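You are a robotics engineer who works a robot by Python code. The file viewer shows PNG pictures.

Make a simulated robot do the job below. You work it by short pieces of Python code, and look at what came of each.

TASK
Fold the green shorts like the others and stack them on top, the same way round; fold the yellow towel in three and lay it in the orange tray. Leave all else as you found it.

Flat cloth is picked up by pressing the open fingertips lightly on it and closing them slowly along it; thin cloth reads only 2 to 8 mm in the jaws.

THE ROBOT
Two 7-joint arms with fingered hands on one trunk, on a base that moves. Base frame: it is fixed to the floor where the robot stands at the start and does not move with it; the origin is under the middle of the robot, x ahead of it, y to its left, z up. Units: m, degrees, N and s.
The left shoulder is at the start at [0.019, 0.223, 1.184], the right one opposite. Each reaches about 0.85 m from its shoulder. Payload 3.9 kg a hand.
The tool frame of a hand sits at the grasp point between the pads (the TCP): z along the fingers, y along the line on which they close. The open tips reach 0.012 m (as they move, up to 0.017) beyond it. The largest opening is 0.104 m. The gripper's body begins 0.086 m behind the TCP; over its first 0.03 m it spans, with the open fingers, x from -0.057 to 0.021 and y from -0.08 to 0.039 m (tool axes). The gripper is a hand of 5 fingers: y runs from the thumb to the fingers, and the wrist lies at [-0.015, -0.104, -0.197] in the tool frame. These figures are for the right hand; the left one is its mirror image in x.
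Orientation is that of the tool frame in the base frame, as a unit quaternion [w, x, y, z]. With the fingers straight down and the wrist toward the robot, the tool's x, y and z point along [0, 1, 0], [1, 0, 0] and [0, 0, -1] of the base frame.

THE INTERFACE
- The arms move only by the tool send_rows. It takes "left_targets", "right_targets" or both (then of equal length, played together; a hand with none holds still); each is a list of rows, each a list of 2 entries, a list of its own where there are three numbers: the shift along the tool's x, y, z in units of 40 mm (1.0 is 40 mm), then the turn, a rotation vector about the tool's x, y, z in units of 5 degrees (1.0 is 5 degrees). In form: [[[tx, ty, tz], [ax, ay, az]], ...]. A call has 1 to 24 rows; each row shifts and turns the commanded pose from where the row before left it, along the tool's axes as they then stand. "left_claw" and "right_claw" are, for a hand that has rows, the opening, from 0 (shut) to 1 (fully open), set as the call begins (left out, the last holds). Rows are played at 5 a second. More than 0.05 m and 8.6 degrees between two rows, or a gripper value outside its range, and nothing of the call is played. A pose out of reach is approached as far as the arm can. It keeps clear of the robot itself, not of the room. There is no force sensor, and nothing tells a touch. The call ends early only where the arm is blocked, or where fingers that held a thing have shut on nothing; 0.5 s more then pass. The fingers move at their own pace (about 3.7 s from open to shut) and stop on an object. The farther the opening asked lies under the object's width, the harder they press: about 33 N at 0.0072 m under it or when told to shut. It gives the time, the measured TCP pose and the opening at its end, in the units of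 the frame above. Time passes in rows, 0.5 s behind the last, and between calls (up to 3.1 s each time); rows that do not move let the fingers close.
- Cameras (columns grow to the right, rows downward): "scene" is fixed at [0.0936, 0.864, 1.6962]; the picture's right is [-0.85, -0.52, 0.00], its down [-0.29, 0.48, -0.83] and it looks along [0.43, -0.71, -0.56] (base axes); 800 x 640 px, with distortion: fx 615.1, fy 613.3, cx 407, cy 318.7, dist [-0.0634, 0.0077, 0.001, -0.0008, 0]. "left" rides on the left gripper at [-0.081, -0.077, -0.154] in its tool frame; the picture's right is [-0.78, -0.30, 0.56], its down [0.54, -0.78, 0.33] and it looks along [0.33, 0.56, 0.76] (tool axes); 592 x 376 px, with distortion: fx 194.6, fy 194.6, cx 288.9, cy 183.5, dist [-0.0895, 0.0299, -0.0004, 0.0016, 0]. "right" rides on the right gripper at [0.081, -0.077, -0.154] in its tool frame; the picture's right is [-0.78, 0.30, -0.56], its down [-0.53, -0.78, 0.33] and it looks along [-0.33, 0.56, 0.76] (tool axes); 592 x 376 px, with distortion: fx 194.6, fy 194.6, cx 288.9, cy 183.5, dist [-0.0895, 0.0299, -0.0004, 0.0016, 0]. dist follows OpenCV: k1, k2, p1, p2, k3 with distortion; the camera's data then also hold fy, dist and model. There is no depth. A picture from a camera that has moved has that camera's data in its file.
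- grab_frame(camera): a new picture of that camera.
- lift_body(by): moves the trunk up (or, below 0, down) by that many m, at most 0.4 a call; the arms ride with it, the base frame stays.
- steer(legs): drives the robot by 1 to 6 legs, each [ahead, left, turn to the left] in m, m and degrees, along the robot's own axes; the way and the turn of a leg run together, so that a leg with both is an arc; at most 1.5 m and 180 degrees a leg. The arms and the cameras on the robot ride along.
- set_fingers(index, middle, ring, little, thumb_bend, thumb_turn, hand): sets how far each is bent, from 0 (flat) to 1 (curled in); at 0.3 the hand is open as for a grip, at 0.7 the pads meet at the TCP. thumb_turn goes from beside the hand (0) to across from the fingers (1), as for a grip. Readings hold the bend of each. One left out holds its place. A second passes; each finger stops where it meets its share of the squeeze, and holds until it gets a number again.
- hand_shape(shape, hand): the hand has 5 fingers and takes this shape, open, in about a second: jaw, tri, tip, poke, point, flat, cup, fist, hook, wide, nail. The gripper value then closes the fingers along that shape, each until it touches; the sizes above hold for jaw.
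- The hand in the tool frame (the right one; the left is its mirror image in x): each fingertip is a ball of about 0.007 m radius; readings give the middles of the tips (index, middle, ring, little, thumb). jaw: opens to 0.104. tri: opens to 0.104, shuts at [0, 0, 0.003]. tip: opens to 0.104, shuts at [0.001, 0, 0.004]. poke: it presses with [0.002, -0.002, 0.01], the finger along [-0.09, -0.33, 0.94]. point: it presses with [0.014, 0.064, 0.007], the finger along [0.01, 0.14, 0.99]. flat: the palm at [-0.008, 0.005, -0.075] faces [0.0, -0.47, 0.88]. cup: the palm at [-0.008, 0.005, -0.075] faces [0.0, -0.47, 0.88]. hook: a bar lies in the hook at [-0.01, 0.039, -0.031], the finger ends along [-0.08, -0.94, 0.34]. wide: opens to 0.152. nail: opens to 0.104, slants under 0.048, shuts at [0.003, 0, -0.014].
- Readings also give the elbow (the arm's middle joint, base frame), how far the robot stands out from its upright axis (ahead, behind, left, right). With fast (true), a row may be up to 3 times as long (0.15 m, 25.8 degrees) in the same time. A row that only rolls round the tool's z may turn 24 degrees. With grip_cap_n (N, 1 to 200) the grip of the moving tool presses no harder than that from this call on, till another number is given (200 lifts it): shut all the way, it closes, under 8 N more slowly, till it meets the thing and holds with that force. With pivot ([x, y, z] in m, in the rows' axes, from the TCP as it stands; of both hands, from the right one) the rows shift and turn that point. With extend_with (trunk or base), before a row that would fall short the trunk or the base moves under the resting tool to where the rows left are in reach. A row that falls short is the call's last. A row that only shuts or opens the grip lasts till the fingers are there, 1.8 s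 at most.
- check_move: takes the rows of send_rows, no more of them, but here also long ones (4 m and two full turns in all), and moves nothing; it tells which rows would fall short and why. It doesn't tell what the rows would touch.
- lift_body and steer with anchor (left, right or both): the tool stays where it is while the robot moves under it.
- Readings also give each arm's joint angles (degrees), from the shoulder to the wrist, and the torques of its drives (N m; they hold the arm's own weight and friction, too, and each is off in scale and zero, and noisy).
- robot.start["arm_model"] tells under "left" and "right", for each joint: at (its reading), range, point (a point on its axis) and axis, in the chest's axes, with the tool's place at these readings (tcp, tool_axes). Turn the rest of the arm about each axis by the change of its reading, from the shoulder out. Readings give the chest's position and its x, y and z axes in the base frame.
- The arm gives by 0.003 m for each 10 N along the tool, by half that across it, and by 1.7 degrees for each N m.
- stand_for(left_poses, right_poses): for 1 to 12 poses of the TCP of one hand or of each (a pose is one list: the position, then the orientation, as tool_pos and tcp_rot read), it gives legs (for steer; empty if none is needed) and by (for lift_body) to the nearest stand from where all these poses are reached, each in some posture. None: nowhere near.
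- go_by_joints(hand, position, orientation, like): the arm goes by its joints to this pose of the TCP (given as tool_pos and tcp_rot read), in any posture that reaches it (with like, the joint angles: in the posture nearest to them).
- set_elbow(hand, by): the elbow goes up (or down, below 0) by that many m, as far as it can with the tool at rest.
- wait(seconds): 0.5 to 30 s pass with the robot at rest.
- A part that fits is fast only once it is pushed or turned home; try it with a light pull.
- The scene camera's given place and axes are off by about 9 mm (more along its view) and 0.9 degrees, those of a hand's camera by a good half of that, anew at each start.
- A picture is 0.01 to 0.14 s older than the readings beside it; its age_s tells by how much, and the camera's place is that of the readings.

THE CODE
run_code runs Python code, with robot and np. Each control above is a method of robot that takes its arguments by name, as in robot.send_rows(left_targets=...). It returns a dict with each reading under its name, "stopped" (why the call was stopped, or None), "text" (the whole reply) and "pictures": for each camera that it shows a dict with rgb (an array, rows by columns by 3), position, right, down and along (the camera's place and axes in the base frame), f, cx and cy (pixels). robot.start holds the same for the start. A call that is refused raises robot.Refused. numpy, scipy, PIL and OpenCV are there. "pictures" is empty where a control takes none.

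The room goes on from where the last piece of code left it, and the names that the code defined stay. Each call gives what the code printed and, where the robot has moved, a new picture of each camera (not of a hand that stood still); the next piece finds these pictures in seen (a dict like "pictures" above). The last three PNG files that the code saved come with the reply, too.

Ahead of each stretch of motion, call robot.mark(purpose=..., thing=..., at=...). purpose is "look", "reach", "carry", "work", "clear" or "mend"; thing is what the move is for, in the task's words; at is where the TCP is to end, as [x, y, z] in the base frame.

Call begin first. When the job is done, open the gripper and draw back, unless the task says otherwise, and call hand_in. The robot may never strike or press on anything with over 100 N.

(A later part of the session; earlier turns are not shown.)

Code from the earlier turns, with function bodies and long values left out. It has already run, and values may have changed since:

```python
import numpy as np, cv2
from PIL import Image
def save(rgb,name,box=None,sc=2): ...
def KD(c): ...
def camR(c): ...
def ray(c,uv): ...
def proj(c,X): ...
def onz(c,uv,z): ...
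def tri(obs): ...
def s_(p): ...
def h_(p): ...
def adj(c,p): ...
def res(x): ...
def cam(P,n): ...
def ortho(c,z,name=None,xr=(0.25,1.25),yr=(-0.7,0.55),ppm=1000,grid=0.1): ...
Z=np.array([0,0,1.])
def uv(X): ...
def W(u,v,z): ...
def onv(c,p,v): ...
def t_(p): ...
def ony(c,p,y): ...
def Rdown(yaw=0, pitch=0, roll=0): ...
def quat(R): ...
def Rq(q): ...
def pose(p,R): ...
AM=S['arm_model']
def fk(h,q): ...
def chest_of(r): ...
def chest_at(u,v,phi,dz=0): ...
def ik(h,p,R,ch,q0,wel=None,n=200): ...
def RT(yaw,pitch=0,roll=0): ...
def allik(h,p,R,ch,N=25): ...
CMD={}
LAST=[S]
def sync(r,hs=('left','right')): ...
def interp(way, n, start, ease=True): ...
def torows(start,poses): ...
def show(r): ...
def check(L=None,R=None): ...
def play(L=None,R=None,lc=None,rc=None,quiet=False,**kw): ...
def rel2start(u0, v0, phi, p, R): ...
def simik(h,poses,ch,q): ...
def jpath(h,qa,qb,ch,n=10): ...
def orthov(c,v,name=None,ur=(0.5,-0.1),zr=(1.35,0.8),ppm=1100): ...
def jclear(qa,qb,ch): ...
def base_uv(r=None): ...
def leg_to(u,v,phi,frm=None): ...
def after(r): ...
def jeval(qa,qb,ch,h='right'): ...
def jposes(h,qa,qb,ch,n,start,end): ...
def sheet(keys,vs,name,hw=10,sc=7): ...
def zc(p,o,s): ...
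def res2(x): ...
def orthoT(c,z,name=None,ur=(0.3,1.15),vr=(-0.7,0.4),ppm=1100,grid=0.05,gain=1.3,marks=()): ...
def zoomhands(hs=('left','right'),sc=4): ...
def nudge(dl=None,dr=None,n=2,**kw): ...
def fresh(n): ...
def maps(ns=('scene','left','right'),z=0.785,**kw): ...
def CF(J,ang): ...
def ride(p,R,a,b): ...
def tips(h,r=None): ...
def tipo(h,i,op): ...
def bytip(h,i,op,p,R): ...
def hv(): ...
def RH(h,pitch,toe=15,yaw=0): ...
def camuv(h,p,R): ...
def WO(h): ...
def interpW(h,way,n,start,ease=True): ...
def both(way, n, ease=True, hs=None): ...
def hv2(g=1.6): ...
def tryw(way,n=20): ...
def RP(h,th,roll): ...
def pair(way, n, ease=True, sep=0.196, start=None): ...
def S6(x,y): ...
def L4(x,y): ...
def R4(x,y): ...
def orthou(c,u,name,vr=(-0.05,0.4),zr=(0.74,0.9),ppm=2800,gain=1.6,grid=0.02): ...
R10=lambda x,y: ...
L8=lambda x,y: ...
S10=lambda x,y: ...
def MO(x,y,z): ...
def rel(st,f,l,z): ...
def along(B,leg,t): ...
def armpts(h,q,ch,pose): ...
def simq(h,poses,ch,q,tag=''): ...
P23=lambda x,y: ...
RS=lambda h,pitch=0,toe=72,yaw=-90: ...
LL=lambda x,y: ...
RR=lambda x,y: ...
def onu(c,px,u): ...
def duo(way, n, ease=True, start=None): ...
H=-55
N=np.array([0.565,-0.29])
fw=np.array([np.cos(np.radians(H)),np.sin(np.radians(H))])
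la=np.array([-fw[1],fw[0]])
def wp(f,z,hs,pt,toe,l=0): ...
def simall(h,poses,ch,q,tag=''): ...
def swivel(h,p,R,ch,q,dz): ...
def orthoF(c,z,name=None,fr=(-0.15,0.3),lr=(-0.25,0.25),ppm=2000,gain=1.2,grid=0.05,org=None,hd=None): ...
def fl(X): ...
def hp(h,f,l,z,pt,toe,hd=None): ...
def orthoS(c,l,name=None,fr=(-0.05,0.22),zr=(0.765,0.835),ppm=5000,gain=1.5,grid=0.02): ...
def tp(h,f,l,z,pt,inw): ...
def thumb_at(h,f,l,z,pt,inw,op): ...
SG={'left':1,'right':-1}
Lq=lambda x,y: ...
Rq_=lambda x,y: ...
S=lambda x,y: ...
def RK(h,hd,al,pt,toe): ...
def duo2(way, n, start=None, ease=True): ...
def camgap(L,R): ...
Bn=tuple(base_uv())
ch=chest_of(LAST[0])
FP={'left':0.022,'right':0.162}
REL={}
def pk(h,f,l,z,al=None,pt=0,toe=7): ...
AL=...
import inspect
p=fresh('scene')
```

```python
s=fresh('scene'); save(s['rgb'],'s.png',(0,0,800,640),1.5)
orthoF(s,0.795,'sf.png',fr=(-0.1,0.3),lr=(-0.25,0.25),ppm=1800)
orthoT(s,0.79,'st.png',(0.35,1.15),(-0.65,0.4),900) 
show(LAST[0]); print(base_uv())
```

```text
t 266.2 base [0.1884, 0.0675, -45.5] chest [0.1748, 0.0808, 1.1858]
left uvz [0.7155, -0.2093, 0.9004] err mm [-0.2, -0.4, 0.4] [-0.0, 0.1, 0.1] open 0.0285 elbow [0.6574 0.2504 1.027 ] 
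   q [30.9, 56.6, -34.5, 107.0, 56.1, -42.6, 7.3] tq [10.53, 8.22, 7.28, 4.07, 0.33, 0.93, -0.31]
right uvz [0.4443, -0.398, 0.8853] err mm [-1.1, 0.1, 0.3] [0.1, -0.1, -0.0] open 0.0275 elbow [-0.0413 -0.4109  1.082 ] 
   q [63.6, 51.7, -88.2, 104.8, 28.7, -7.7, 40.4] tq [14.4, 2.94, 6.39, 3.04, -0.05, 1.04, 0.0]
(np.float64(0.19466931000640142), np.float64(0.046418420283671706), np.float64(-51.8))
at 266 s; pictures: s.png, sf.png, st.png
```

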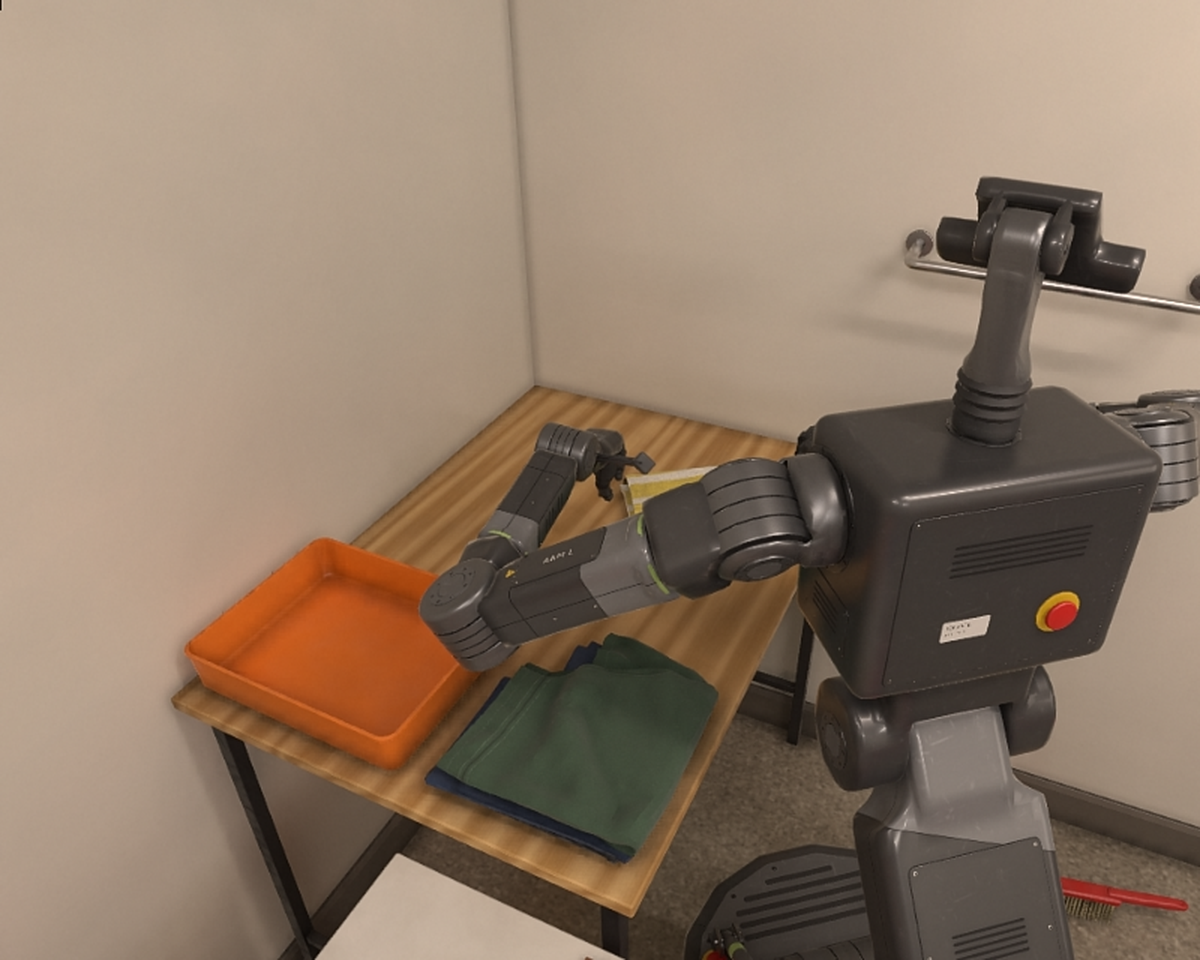

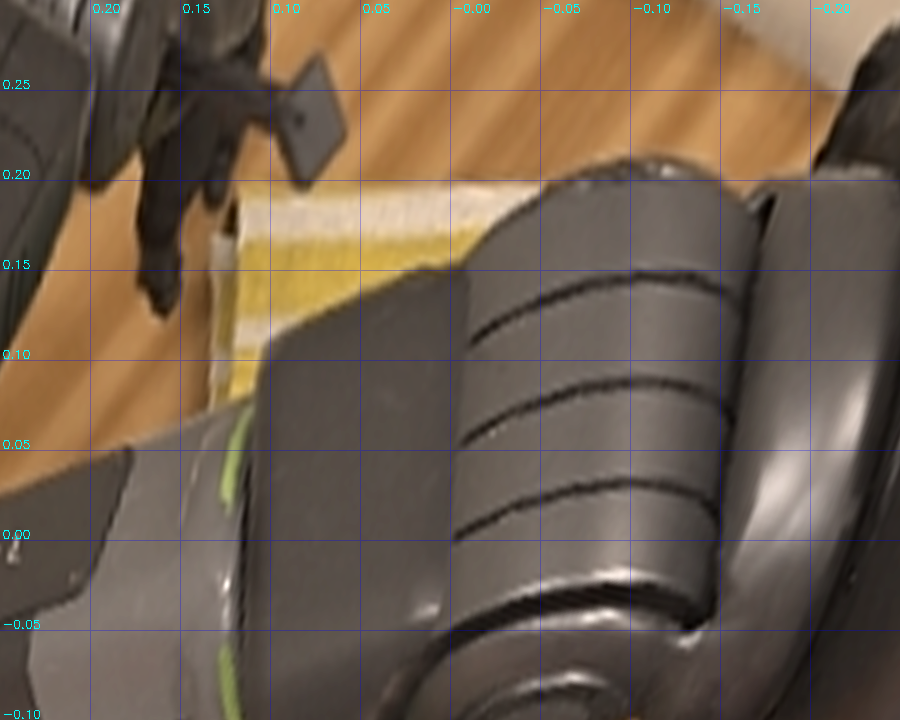

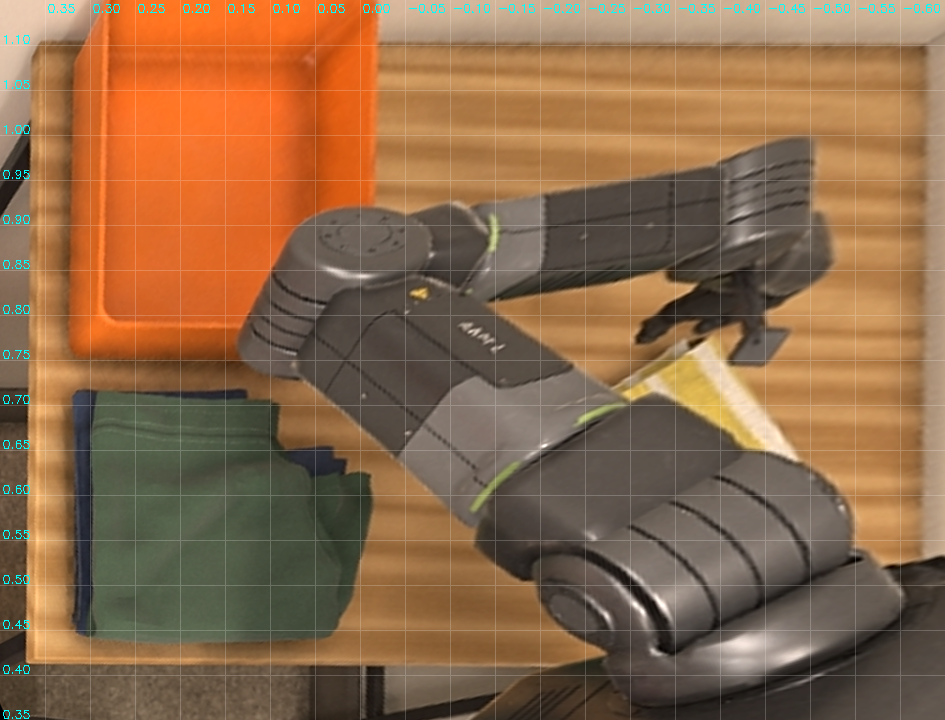

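```python
r=LAST[0]; B0=base_uv(); ch0=chest_of(r); B3=(0.25,-0.06,-12); B4=(0.28,0.05,3)
qL=np.array(r['left_joint angles']); qR=np.array(r['right_joint angles'])
for dz in (-0.10,-0.13):
    q2=swivel('right',*CMD['right'],ch0,qR,dz); print('dz',dz,np.round(q2))
    leg=leg_to(*B3)
    for t in (0,0.25,0.5,0.75,1):
        B=along(B0,leg,t); ch=chest_at(*B,0.06)
        P=fk('right',q2)[2]@ch[1].T+ch[0]; PL=fk('left',qL)[2]@ch[1].T+ch[0]
        print(np.round(B,3),'R elbow',np.round(uv(P[3]),3),'R wrist',np.round(uv(P[5]),3),'L elbow',np.round(uv(PL[3]),3))
    ch3=chest_at(*B3,0.06)
    sL=ride(CMD['left'][0]+0.06*Z,CMD['left'][1],B0,B3); sR=ride(CMD['right'][0]+0.06*Z,CMD['right'][1],B0,B3)
    print('start',uv(sL[0]),uv(sR[0]))
    L=interp([pk('left',0.02,0.113,0.87),pk('left',0.02,0.113,0.791)],16,sL); R=interp([pk('right',0.152,0.113,0.87),pk('right',0.152,0.113,0.791)],16,sR)
    print('camgap',camgap(L,R), 'tcp gap',min(np.linalg.norm(a[0]-b[0]) for a,b in zip(L,R)))
    a=simall('left',L,ch3,qL,'pick'); b=simall('right',R,ch3,q2,'pick')
    m=uv((L[-1][0]+R[-1][0])/2)[:2]; print('m',m)
    L2,R2=duo2([(*m,0.87,30,0.07,20,8,8),(*(m+(0.02,0.03)),1.02,22,0.07,18,28,11),(*(m+(0.08,0.12)),1.14,0,0.07,15,45,14)],16,(L[-1],R[-1]))
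    a=simall('left',L2,ch3,a,'lift'); b=simall('right',R2,ch3,b,'lift'); print(camgap(L2,R2))
    ch4=chest_at(*B4,0.06); s2=(ride(*L2[-1],B3,B4),ride(*R2[-1],B3,B4)); print(uv(s2[0][0]),uv(s2[1][0]))
    L3,R3=duo2([(1.03,0.183,1.135,0,0.07,15,52,14),(1.05,0.183,1.06,0,0.07,15,55,14)],10,s2)
    a=simall('left',L3,ch4,a,'over'); b=simall('right',R3,ch4,b,'over')
    L4,R4=duo2([(1.0,0.183,1.01,0,0.07,16,46,13),(0.9,0.183,0.93,0,0.07,18,25,10),(0.81,0.183,0.815,0,0.07,20,0,7)],16,(L3[-1],R3[-1]))
    a=simall('left',L4,ch4,a,'lay'); b=simall('right',R4,ch4,b,'lay')
```

```text
dz -0.1 [ 34.  43. -48. 104.  67. -27. -15.]
[  0.195   0.046 -51.8  ] R elbow [-0.047 -0.353  1.042] R wrist [ 0.251 -0.411  1.056] L elbow [0.659 0.25  1.087]
[  0.201   0.017 -41.85 ] R elbow [ 0.033 -0.419  1.042] R wrist [ 0.335 -0.424  1.056] L elbow [0.623 0.297 1.087]
[  0.213  -0.012 -31.9  ] R elbow [ 0.122 -0.47   1.042] R wrist [ 0.421 -0.422  1.056] L elbow [0.58  0.338 1.087]
[  0.229  -0.037 -21.95 ] R elbow [ 0.219 -0.504  1.042] R wrist [ 0.505 -0.406  1.056] L elbow [0.531 0.37  1.087]
[  0.25  -0.06 -12.  ] R elbow [ 0.321 -0.521  1.042] R wrist [ 0.586 -0.375  1.056] L elbow [0.476 0.393 1.087]
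start [0.8137 0.0774 0.96  ] [ 0.7272 -0.2411  0.945 ]
camgap 0.069 tcp gap 0.13200000000000003
pick left [27, -9, -55, 77, -20, -85, 80] err 0.0 elbow [0.44 0.06 0.96] minv [0.46 0.05 0.97] wrist [ 0.56 -0.22  0.98] q6 [-96. -46.] q4 [ 77. 115.]
pick right [50, 30, -56, 56, 90, -58, -54] err 0.0 elbow [ 0.41 -0.47  1.06] minv [ 0.34 -0.53  1.06] wrist [ 0.71 -0.45  0.98] q6 [-63. -29.] q4 [ 56. 103.]
m [ 0.7069 -0.2956]
lift left [43, 29, -43, 125, -1, -66, 57] err 0.0 elbow [0.55 0.25 1.03] minv [0.45 0.06 0.96] wrist [0.6  0.01 1.2 ] q6 [-99. -66.] q4 [ 80. 126.]
lift right [43, 34, -32, 111, 44, -40, 20] err 0.0 elbow [ 0.38 -0.49  1.05] minv [ 0.35 -0.54  1.09] wrist [ 0.6  -0.36  1.2 ] q6 [-61. -35.] q4 [ 59. 111.]
0.075
[0.8104 0.1449 1.14  ] [0.8466 0.0097 1.14  ]
over left [73, 26, -80, 43, 35, 19, 49] err 0.0 elbow [0.57 0.42 1.15] minv [0.57 0.42 1.15] wrist [0.86 0.37 1.08] q6 [-60.  19.] q4 [ 43. 121.]
over right [56, -3, -31, 46, 11, -3, 20] err 0.0 elbow [ 0.59 -0.13  1.07] minv [ 0.53 -0.32  1.04] wrist [ 0.86 -0.    1.08] q6 [-40.  -3.] q4 [ 46. 108.]
lay left [72, 42, -104, 83, 59, -27, 39] err 0.0 elbow [0.52 0.49 1.15] minv [0.56 0.43 1.14] wrist [0.73 0.33 1.01] q6 [-27.  17.] q4 [47. 84.]
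lay right [32, -1, -37, 76, 10, -64, 23] err 0.0 elbow [ 0.49 -0.15  0.97] minv [ 0.51 -0.16  0.98] wrist [0.73 0.04 1.01] q6 [-64.  -7.] q4 [50. 81.]
dz -0.13 [ 28.  38. -37. 104.  66. -34. -22.]
[  0.195   0.046 -51.8  ] R elbow [-0.038 -0.328  1.012] R wrist [ 0.251 -0.411  1.056] L elbow [0.659 0.25  1.087]
[  0.201   0.017 -41.85 ] R elbow [ 0.037 -0.392  1.012] R wrist [ 0.335 -0.424  1.056] L elbow [0.623 0.297 1.087]
[  0.213  -0.012 -31.9  ] R elbow [ 0.122 -0.443  1.012] R wrist [ 0.421 -0.422  1.056] L elbow [0.58  0.338 1.087]
[  0.229  -0.037 -21.95 ] R elbow [ 0.214 -0.478  1.012] R wrist [ 0.505 -0.406  1.056] L elbow [0.531 0.37  1.087]
[  0.25  -0.06 -12.  ] R elbow [ 0.311 -0.496  1.012] R wrist [ 0.586 -0.375  1.056] L elbow [0.476 0.393 1.087]
start [0.8137 0.0774 0.96  ] [ 0.7272 -0.2411  0.945 ]
camgap 0.069 tcp gap 0.13200000000000003
pick left [27, -9, -55, 77, -20, -85, 80] err 0.0 elbow [0.44 0.06 0.96] minv [0.46 0.05 0.97] wrist [ 0.56 -0.22  0.98] q6 [-96. -46.] q4 [ 77. 115.]
pick right [47, 27, -47, 56, 83, -62, -54] err 0.0 elbow [ 0.41 -0.46  1.04] minv [ 0.34 -0.51  1.04] wrist [ 0.71 -0.45  0.98] q6 [-68. -36.] q4 [ 56. 103.]
m [ 0.7069 -0.2956]
lift left [43, 29, -43, 125, -1, -66, 57] err 0.0 elbow [0.55 0.25 1.03] minv [0.45 0.06 0.96] wrist [0.6  0.01 1.2 ] q6 [-99. -66.] q4 [ 80. 126.]
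lift right [39, 28, -25, 111, 45, -45, 13] err 0.0 elbow [ 0.38 -0.47  1.02] minv [ 0.35 -0.52  1.06] wrist [ 0.6  -0.36  1.2 ] q6 [-65. -42.] q4 [ 59. 111.]
0.075
[0.8104 0.1449 1.14  ] [0.8466 0.0097 1.14  ]
over left [73, 26, -80, 43, 35, 19, 49] err 0.0 elbow [0.57 0.42 1.15] minv [0.57 0.42 1.15] wrist [0.86 0.37 1.08] q6 [-60.  19.] q4 [ 43. 121.]
over right [56, -3, -30, 46, 17, -4, 13] err 0.0 elbow [ 0.59 -0.13  1.07] minv [ 0.52 -0.29  1.02] wrist [ 0.86 -0.    1.08] q6 [-44.  -4.] q4 [ 46. 108.]
lay left [72, 42, -104, 83, 59, -27, 39] err 0.0 elbow [0.52 0.49 1.15] minv [0.56 0.43 1.14] wrist [0.73 0.33 1.01] q6 [-27.  17.] q4 [47. 84.]
lay right [30, -4, -31, 76, 7, -65, 18] err 0.0 elbow [ 0.48 -0.13  0.96] minv [ 0.51 -0.14  0.98] wrist [0.73 0.04 1.01] q6 [-65.  -7.] q4 [50. 81.]
at 266 s; pictures: none, as the robot has not moved
```

```python
pm=pk('left',0.085,0.113,0.791)[0]
robot.mark(purpose='reach',thing='yellow towel',at=[float(x) for x in pm])
r=after(robot.set_elbow(hand='right',by=-0.13))
r=after(robot.lift_body(by=0.06))
```

```text
t 268.2 base [0.1884, 0.0675, -45.6] chest [0.175, 0.081, 1.1847]
left uvz [0.7158, -0.2085, 0.9004] err mm [0.0, 0.0, 0.0] [0.0, 0.0, 0.0] open 0.0285 elbow [0.6574 0.2504 1.027 ] 
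   q [30.9, 56.8, -34.4, 107.1, 56.4, -42.6, 7.1] tq [10.02, 7.95, 6.89, 3.77, 0.23, 0.93, -0.2]
right uvz [0.4448, -0.3978, 0.8855] err mm [0.0, 0.0, 0.0] [0.0, 0.0, 0.0] open 0.0275 elbow [-0.0396 -0.3317  0.954 ] 
   q [28.2, 38.4, -38.0, 104.9, 65.5, -33.4, -20.1] tq [13.29, 4.62, 4.7, 4.98, 0.25, 1.24, 0.12]
base uv [  0.195   0.046 -51.9  ] out [0.58, 0.37, 0.57, 0.5]
t 269.6 base [0.1884, 0.0674, -45.5] chest [0.1696, 0.0864, 1.2455]
left uvz [0.7162, -0.2089, 0.9599] err mm [0.0, 0.0, 0.0] [0.0, 0.0, 0.0] open 0.0285 elbow [0.6492 0.2483 1.078 ] 
   q [28.9, 54.2, -32.3, 105.1, 56.8, -44.2, 4.4] tq [11.15, 8.53, 7.12, 4.15, 0.29, 0.81, -0.17]
right uvz [0.445, -0.3984, 0.9445] err mm [0.0, 0.0, 0.0] [0.0, 0.0, 0.0] open 0.0275 elbow [-0.0421 -0.3354  1.026 ] 
   q [29.7, 39.6, -41.7, 102.8, 67.4, -30.9, -20.0] tq [13.99, 4.71, 5.71, 4.94, 0.2, 1.02, 0.12]
base uv [  0.195   0.046 -51.8  ] out [0.58, 0.33, 0.56, 0.5]
at 270 s; pictures: scene, right, left
```

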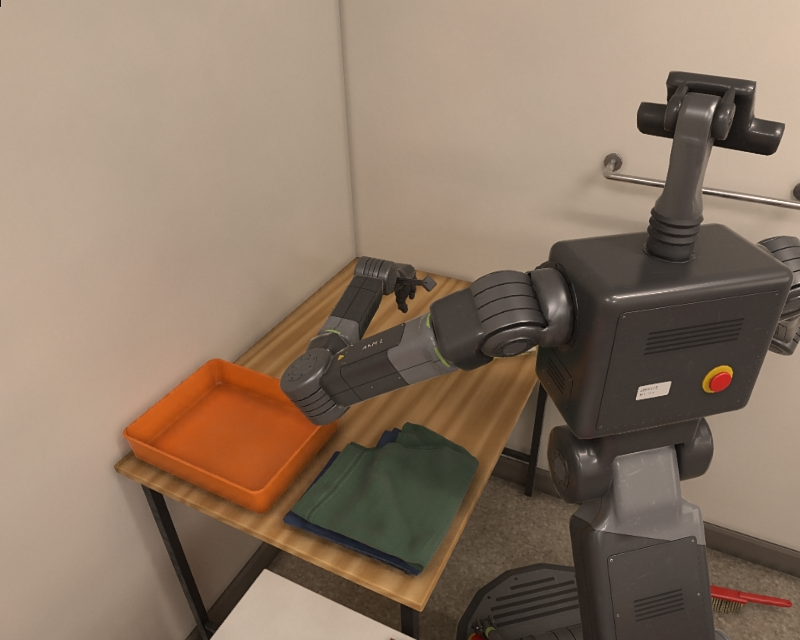

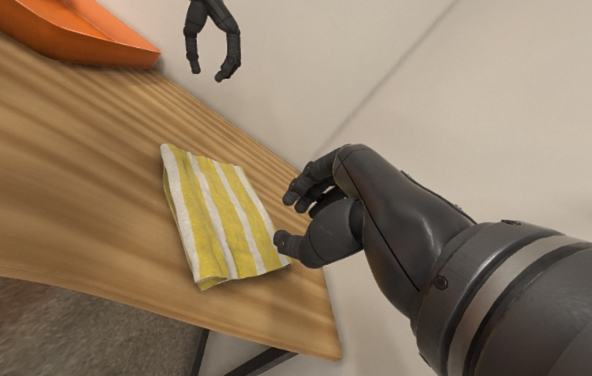

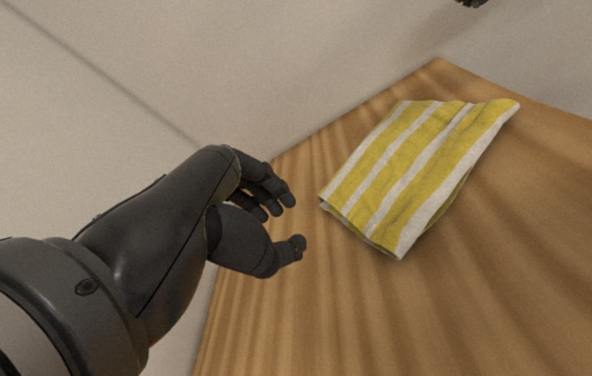

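```python
leg=leg_to(*B3); print(leg)
r=after(robot.steer(legs=[leg]))
```

```text
[0.10527031103649809, -0.062261438608578794, 39.8]
t 272.0 base [0.2538, -0.0319, -5.7] chest [0.2261, -0.0296, 1.2455]
left uvz [0.8119, 0.0761, 0.9603] err mm [0.0, 0.0, 0.0] [0.0, 0.0, 0.0] open 0.0285 elbow [0.4701 0.3847 1.078 ] 
   q [28.9, 54.2, -32.3, 105.3, 56.7, -44.2, 4.5] tq [11.25, 7.75, 6.5, 3.76, 0.34, 0.85, -0.26]
right uvz [0.7243, -0.2431, 0.9457] err mm [0.0, 0.0, 0.0] [0.0, 0.0, 0.0] open 0.0275 elbow [ 0.3095 -0.505   1.026 ] 
   q [29.7, 39.6, -41.6, 102.9, 67.3, -30.9, -19.9] tq [13.75, 3.49, 5.21, 4.26, 0.34, 1.22, 0.02]
base uv [  0.249  -0.06  -12.   ] out [0.58, 0.33, 0.56, 0.5]
at 272 s; pictures: scene, right, left
```

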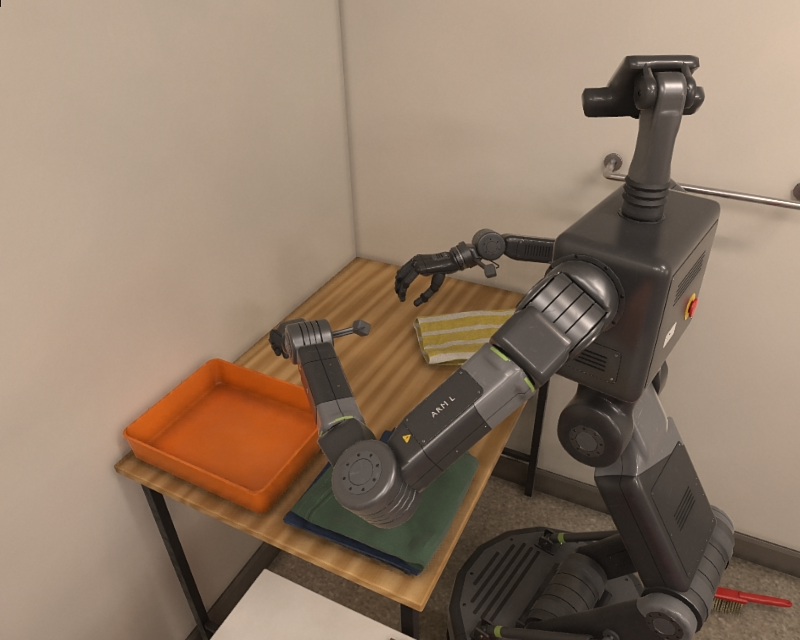

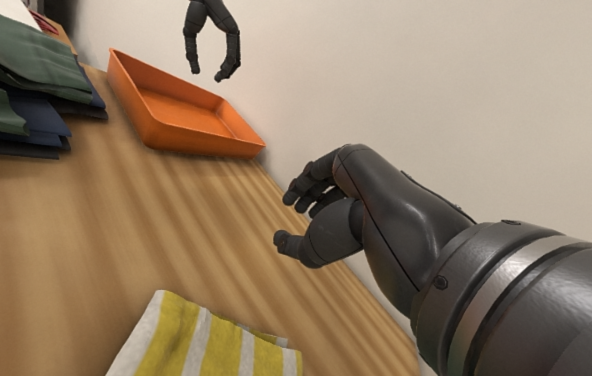

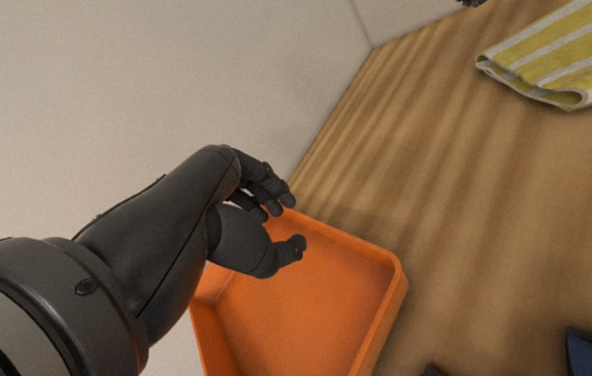

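```python
s=fresh('scene'); lc=fresh('left'); rc=fresh('right')
a=orthoF(s,0.792,None,fr=(-0.06,0.24),lr=(-0.0,0.2),ppm=2400)
b=orthoF(lc,0.792,None,fr=(-0.06,0.24),lr=(-0.0,0.2),ppm=2400,gain=1.5)
c=orthoF(rc,0.792,None,fr=(-0.06,0.24),lr=(-0.0,0.2),ppm=2400)
Image.fromarray(np.hstack([a,b,c])).save('o.png')
save(s['rgb'],'s.png',(400,290,530,380),7)
save(lc['rgb'],'l.png',(462,0,592,125),7)
r=LAST[0]; ch3=chest_of(r); qL=np.array(r['left_joint angles']); qR=np.array(r['right_joint angles'])
L=interp([pk('left',0.016,0.113,0.85)],14,CMD['left']); R=interp([pk('right',0.154,0.113,0.85)],14,CMD['right'])
print('camgap',camgap(L,R))
a=simall('left',L,ch3,qL,'pick'); b=simall('right',R,ch3,qR,'pick')
check(L,R)
print(AM['left']['range'])
for p_,R_ in L: print(np.round(uv(p_),3))
```

```text
camgap 0.075
pick left [26, -11, -51, 84, -21, -92, 73] err 0.0 elbow [0.44 0.05 0.96] minv [0.44 0.05 0.96] wrist [ 0.56 -0.22  1.04] q6 [-92. -47.] q4 [ 84. 113.]
pick right [51, 31, -51, 61, 86, -65, -48] err 0.0 elbow [ 0.41 -0.48  1.07] minv [ 0.33 -0.51  1.04] wrist [ 0.71 -0.46  1.04] q6 [-65. -32.] q4 [ 61. 101.]
every row is in reach
[[-66.0, 170.0], [-23.0, 147.0], [-147.0, 147.0], [2.0, 144.0], [-164.0, 164.0], [-115.0, 115.0], [-172.0, 172.0]]
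[0.805 0.061 0.955]
[0.797 0.043 0.949]
[0.787 0.022 0.941]
[ 0.776 -0.001  0.933]
[ 0.764 -0.027  0.924]
[ 0.752 -0.054  0.915]
[ 0.739 -0.081  0.905]
[ 0.727 -0.109  0.896]
[ 0.714 -0.135  0.886]
[ 0.703 -0.161  0.877]
[ 0.692 -0.184  0.869]
[ 0.682 -0.205  0.862]
[ 0.674 -0.223  0.855]
[ 0.667 -0.238  0.85 ]
at 272 s; pictures: scene, o.png, s.png, l.png
```

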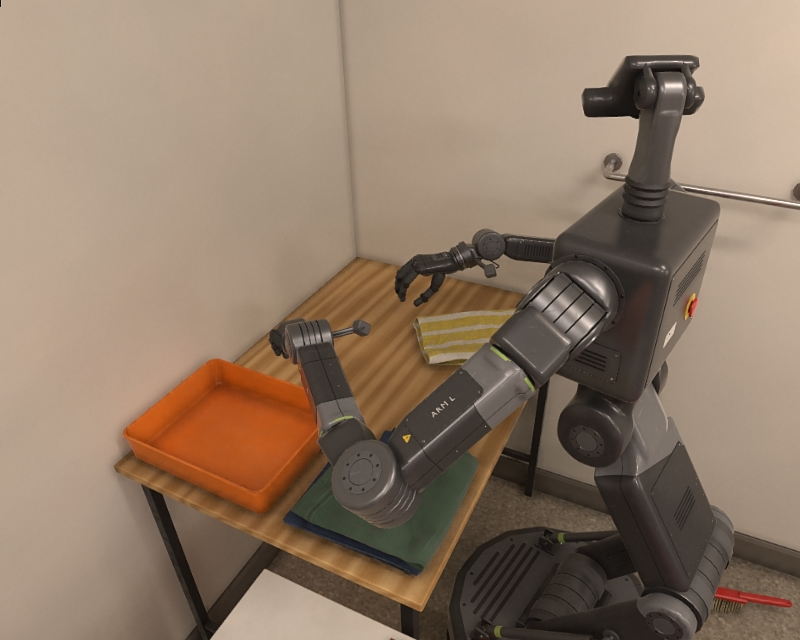

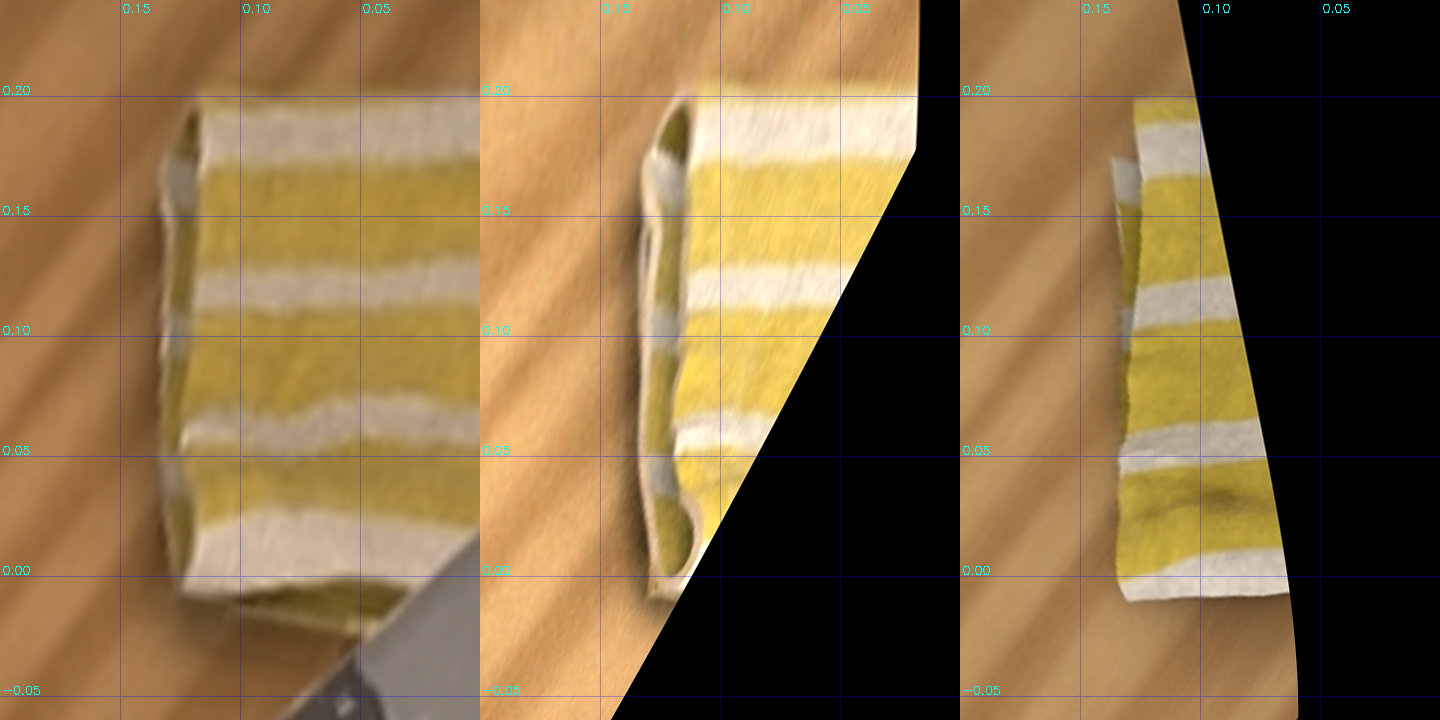

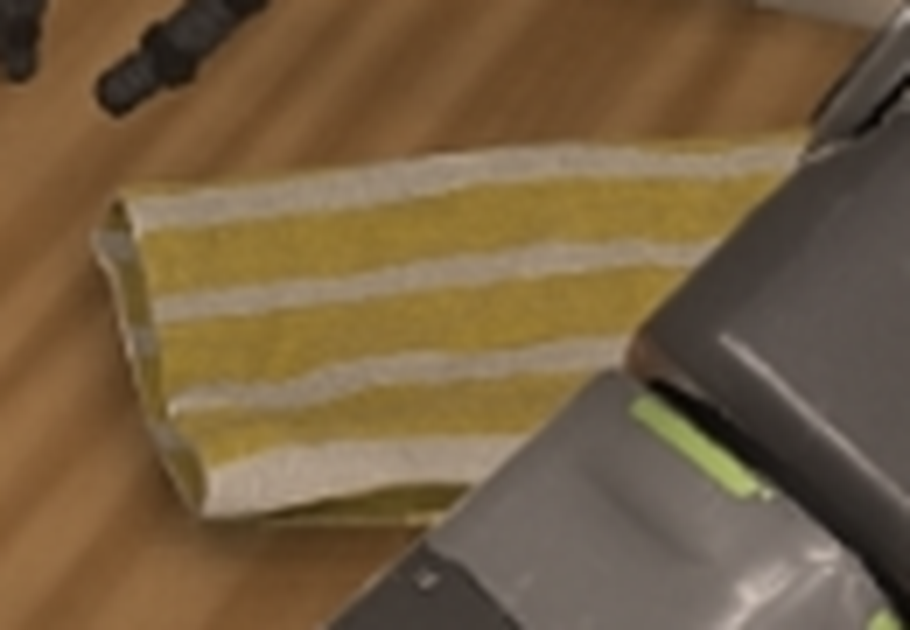

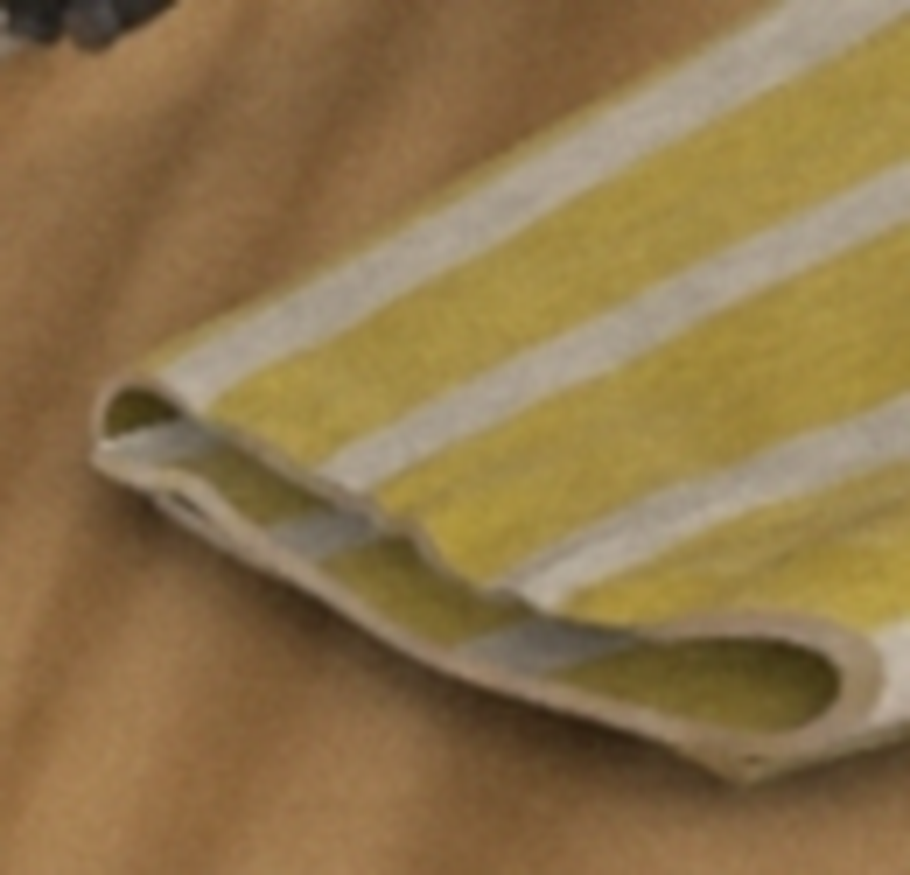

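```python
AL={'left':25,'right':20}
L=interp([pk('left',0.022,0.125,0.875,pt=3),pk('left',0.022,0.111,0.835)],16,CMD['left']); R=interp([pk('right',0.152,0.125,0.875,pt=3),pk('right',0.152,0.111,0.835)],16,CMD['right'])
print('camgap',camgap(L,R))
a=simall('left',L,ch3,qL,'pick'); b=simall('right',R,ch3,qR,'pick')
if check(L,R):
    robot.mark(purpose='reach',thing='yellow towel',at=[float(x) for x in pk('left',0.022,0.111,0.791)[0]])
    r=play(L,R,0.48,0.48)
    for h in ('left','right'): print(h,np.round([fl(W(*t)) for t in tips(h)],4))
```

```text
camgap 0.075
pick left [26, -12, -51, 81, -21, -89, 74] err 0.0 elbow [0.44 0.05 0.97] minv [0.44 0.05 0.97] wrist [ 0.56 -0.22  1.03] q6 [-93. -47.] q4 [ 81. 113.]
pick right [52, 29, -52, 56, 88, -67, -57] err 0.0 elbow [ 0.42 -0.47  1.07] minv [ 0.33 -0.51  1.04] wrist [ 0.72 -0.46  1.03] q6 [-68. -32.] q4 [ 56. 101.]
every row is in reach
t 276.3 base [0.2539, -0.032, -5.7] chest [0.2278, -0.0326, 1.246]
left uvz [0.6695, -0.2446, 0.8343] err mm [1.0, -0.2, -0.7] [-0.1, -0.1, -0.0] open 0.0503 elbow [0.4938 0.0712 0.99  ] 
   q [36.7, -4.2, -65.2, 81.9, -5.4, -92.6, 87.4] tq [11.63, -5.22, 3.44, 5.88, -0.5, 0.15, -0.26]
right uvz [0.7441, -0.3516, 0.8347] err mm [1.1, -0.6, -0.3] [-0.1, 0.1, 0.1] open 0.0495 elbow [ 0.4156 -0.4735  1.073 ] 
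   q [51.9, 29.1, -52.7, 56.7, 88.3, -66.3, -55.4] tq [19.21, 1.74, 4.62, 3.46, 0.63, 0.2, 0.07]
left [[ 0.0422  0.1379  0.8307]
 [ 0.0271  0.1456  0.8296]
 [ 0.0115  0.1534  0.8306]
 [-0.0028  0.1605  0.8406]
 [ 0.009   0.0824  0.8315]]
right [[0.1363 0.1392 0.8329]
 [0.1526 0.1446 0.8293]
 [0.168  0.1528 0.8309]
 [0.1826 0.1596 0.841 ]
 [0.1644 0.0805 0.8322]]
at 276 s; pictures: scene, right, left
```

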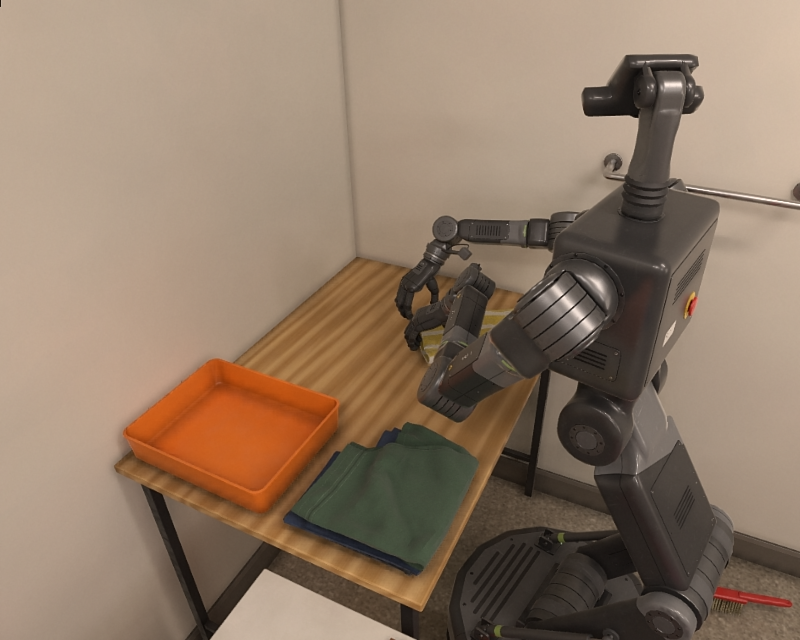

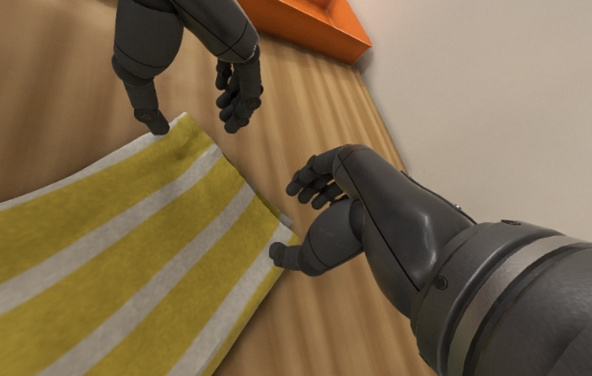

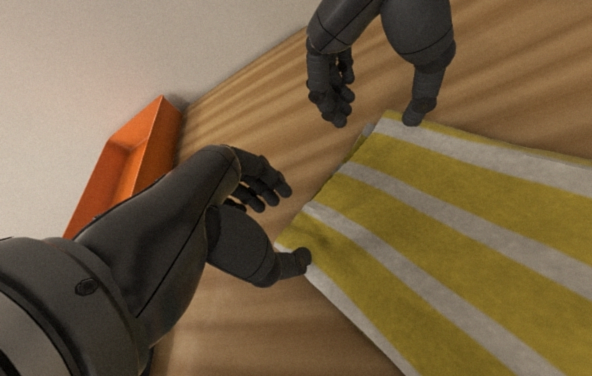

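```python
lc=fresh('left'); rc=fresh('right')
ims=[]
for c in (lc,rc):
    im=orthoF(c,0.792,None,fr=(-0.06,0.24),lr=(-0.02,0.2),ppm=2800,gain=1.3)
    for h in ('left','right'):
        for t in tips(h):
            f_,l_,_=fl(W(*t)); cv2.circle(im,(int((0.2-l_)*2800),int((0.24-f_)*2800)),int(0.007*2800),(255,0,0),2)
    ims.append(im)
Image.fromarray(np.hstack(ims)).save('o.png')
```

```text
at 276 s; pictures: o.png
```

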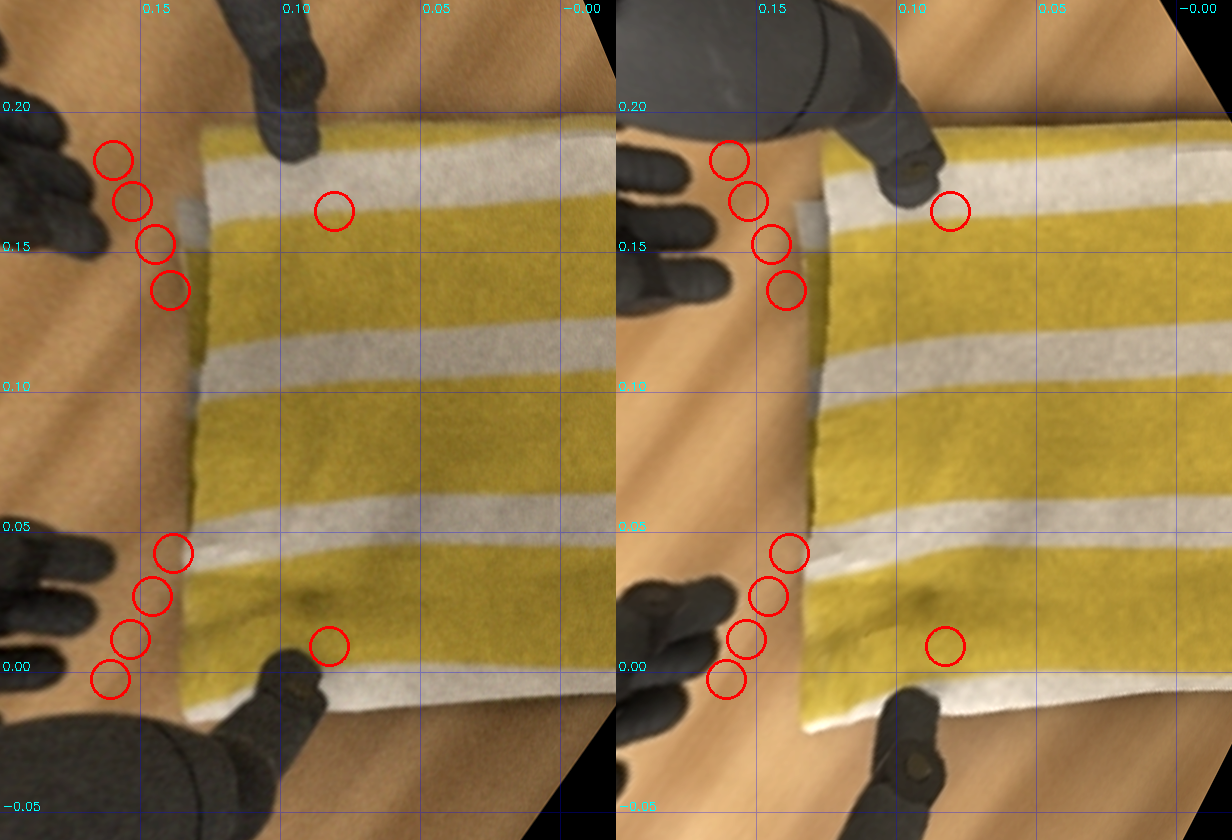

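```python
L=interp([pk('left',0.021,0.112,0.7908)],5,CMD['left']); R=interp([pk('right',0.149,0.112,0.7908)],5,CMD['right'])
print(camgap(L,R))
if check(L,R):
    r=play(L,R)
    for h in ('left','right'): print(h,np.round([fl(W(*t)) for t in tips(h)],4))
    if not r.get('stopped'):
        r=play([CMD['left']]*9,[CMD['right']]*9,0,0)
        for h in ('left','right'): print(h,np.round([fl(W(*t)) for t in tips(h)],4))
```

```text
0.073
every row is in reach
t 277.8 base [0.2539, -0.032, -5.7] chest [0.2251, -0.0313, 1.246]
left uvz [0.6692, -0.2446, 0.7974] err mm [0.6, -1.6, 6.6] [-0.6, 0.3, -0.1] open 0.051 elbow [0.5116 0.0773 1.002 ] 
   q [40.8, -2.4, -74.3, 76.3, 1.2, -86.6, 96.1] tq [7.4, -1.38, 1.51, 1.87, 0.52, -0.12, -0.43]
right uvz [0.7441, -0.3477, 0.7976] err mm [1.9, 0.4, 6.8] [-0.5, -0.0, -0.0] open 0.051 elbow [ 0.4225 -0.4561  1.062 ] 
   q [50.5, 25.5, -52.9, 49.3, 88.3, -63.7, -61.0] tq [12.29, 1.79, 1.94, 2.17, 0.03, -0.16, -0.07]
left [[ 0.0421  0.1376  0.7936]
 [ 0.0269  0.1453  0.7924]
 [ 0.0114  0.1531  0.7933]
 [-0.0029  0.1604  0.8032]
 [ 0.0087  0.0822  0.7949]]
right [[0.1331 0.1415 0.7956]
 [0.1495 0.1469 0.7922]
 [0.1648 0.155  0.7938]
 [0.1795 0.1619 0.804 ]
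 [0.162  0.0819 0.7943]]
t 282.2 base [0.2539, -0.032, -5.7] chest [0.2243, -0.0324, 1.2458]
left uvz [0.6675, -0.2462, 0.7974] err mm [-0.9, -3.4, 6.6] [-0.6, -0.0, -0.3] open 0.0 elbow [0.5115 0.0763 1.001 ] 
   q [40.7, -2.4, -74.5, 76.4, 1.0, -86.6, 96.3] tq [8.03, 0.42, 2.24, 0.94, 0.01, -0.77, -0.46]
right uvz [0.7426, -0.3481, 0.7978] err mm [0.4, -0.2, 7.0] [-0.2, -0.1, -0.1] open 0.0 elbow [ 0.4204 -0.4569  1.062 ] 
   q [50.3, 25.7, -52.7, 49.6, 88.6, -63.7, -61.0] tq [13.22, 0.57, 2.55, 2.27, 0.02, 0.73, -0.22]
left [[ 0.0284  0.106   0.7958]
 [ 0.0133  0.1122  0.7921]
 [-0.0021  0.1208  0.7924]
 [-0.0147  0.1287  0.804 ]
 [ 0.0155  0.0907  0.7956]]
right [[0.1448 0.1072 0.796 ]
 [0.1603 0.114  0.7942]
 [0.1757 0.122  0.7941]
 [0.1906 0.1283 0.8043]
 [0.1567 0.0935 0.7964]]
at 282 s; pictures: scene, right, left
```

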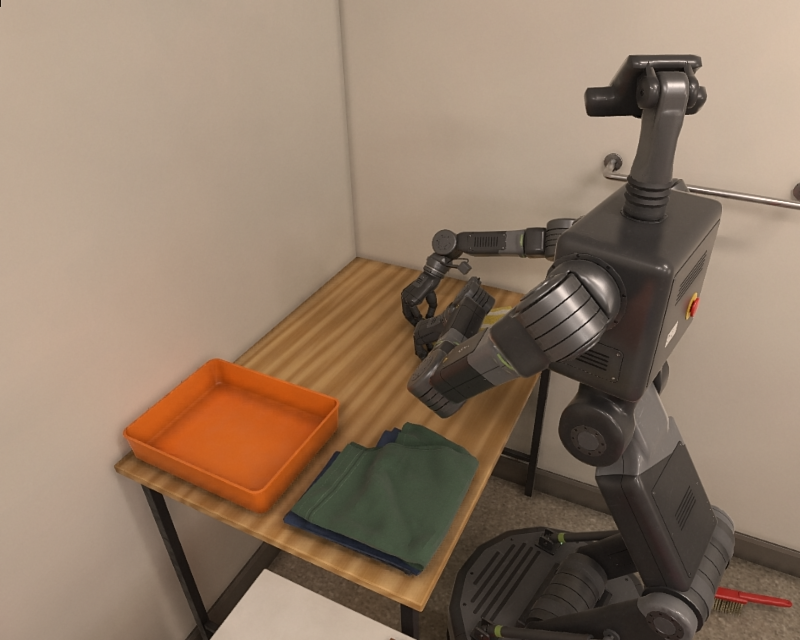

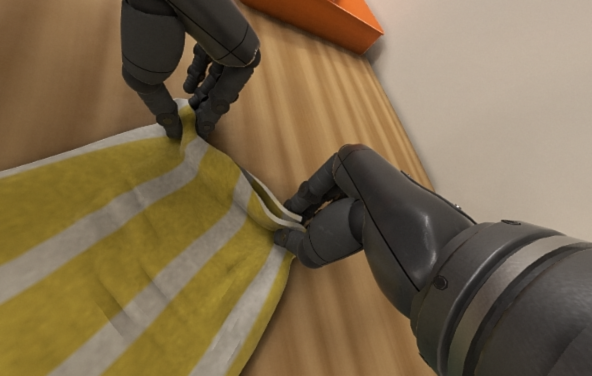

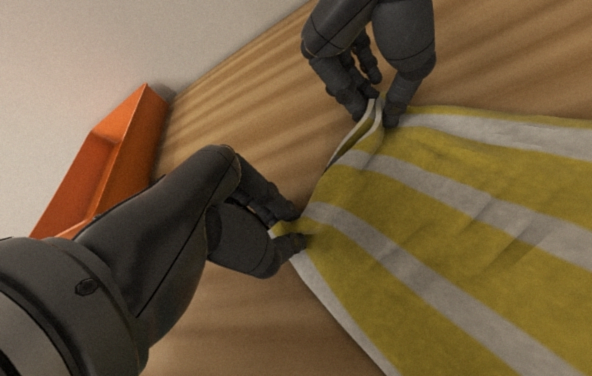

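```python
lc=fresh('left'); rc=fresh('right')
save(lc['rgb'],'l.png',(250,70,440,280),5)
save(rc['rgb'],'r.png',(140,70,340,280),5)
```

```text
at 282 s; pictures: l.png, r.png
```

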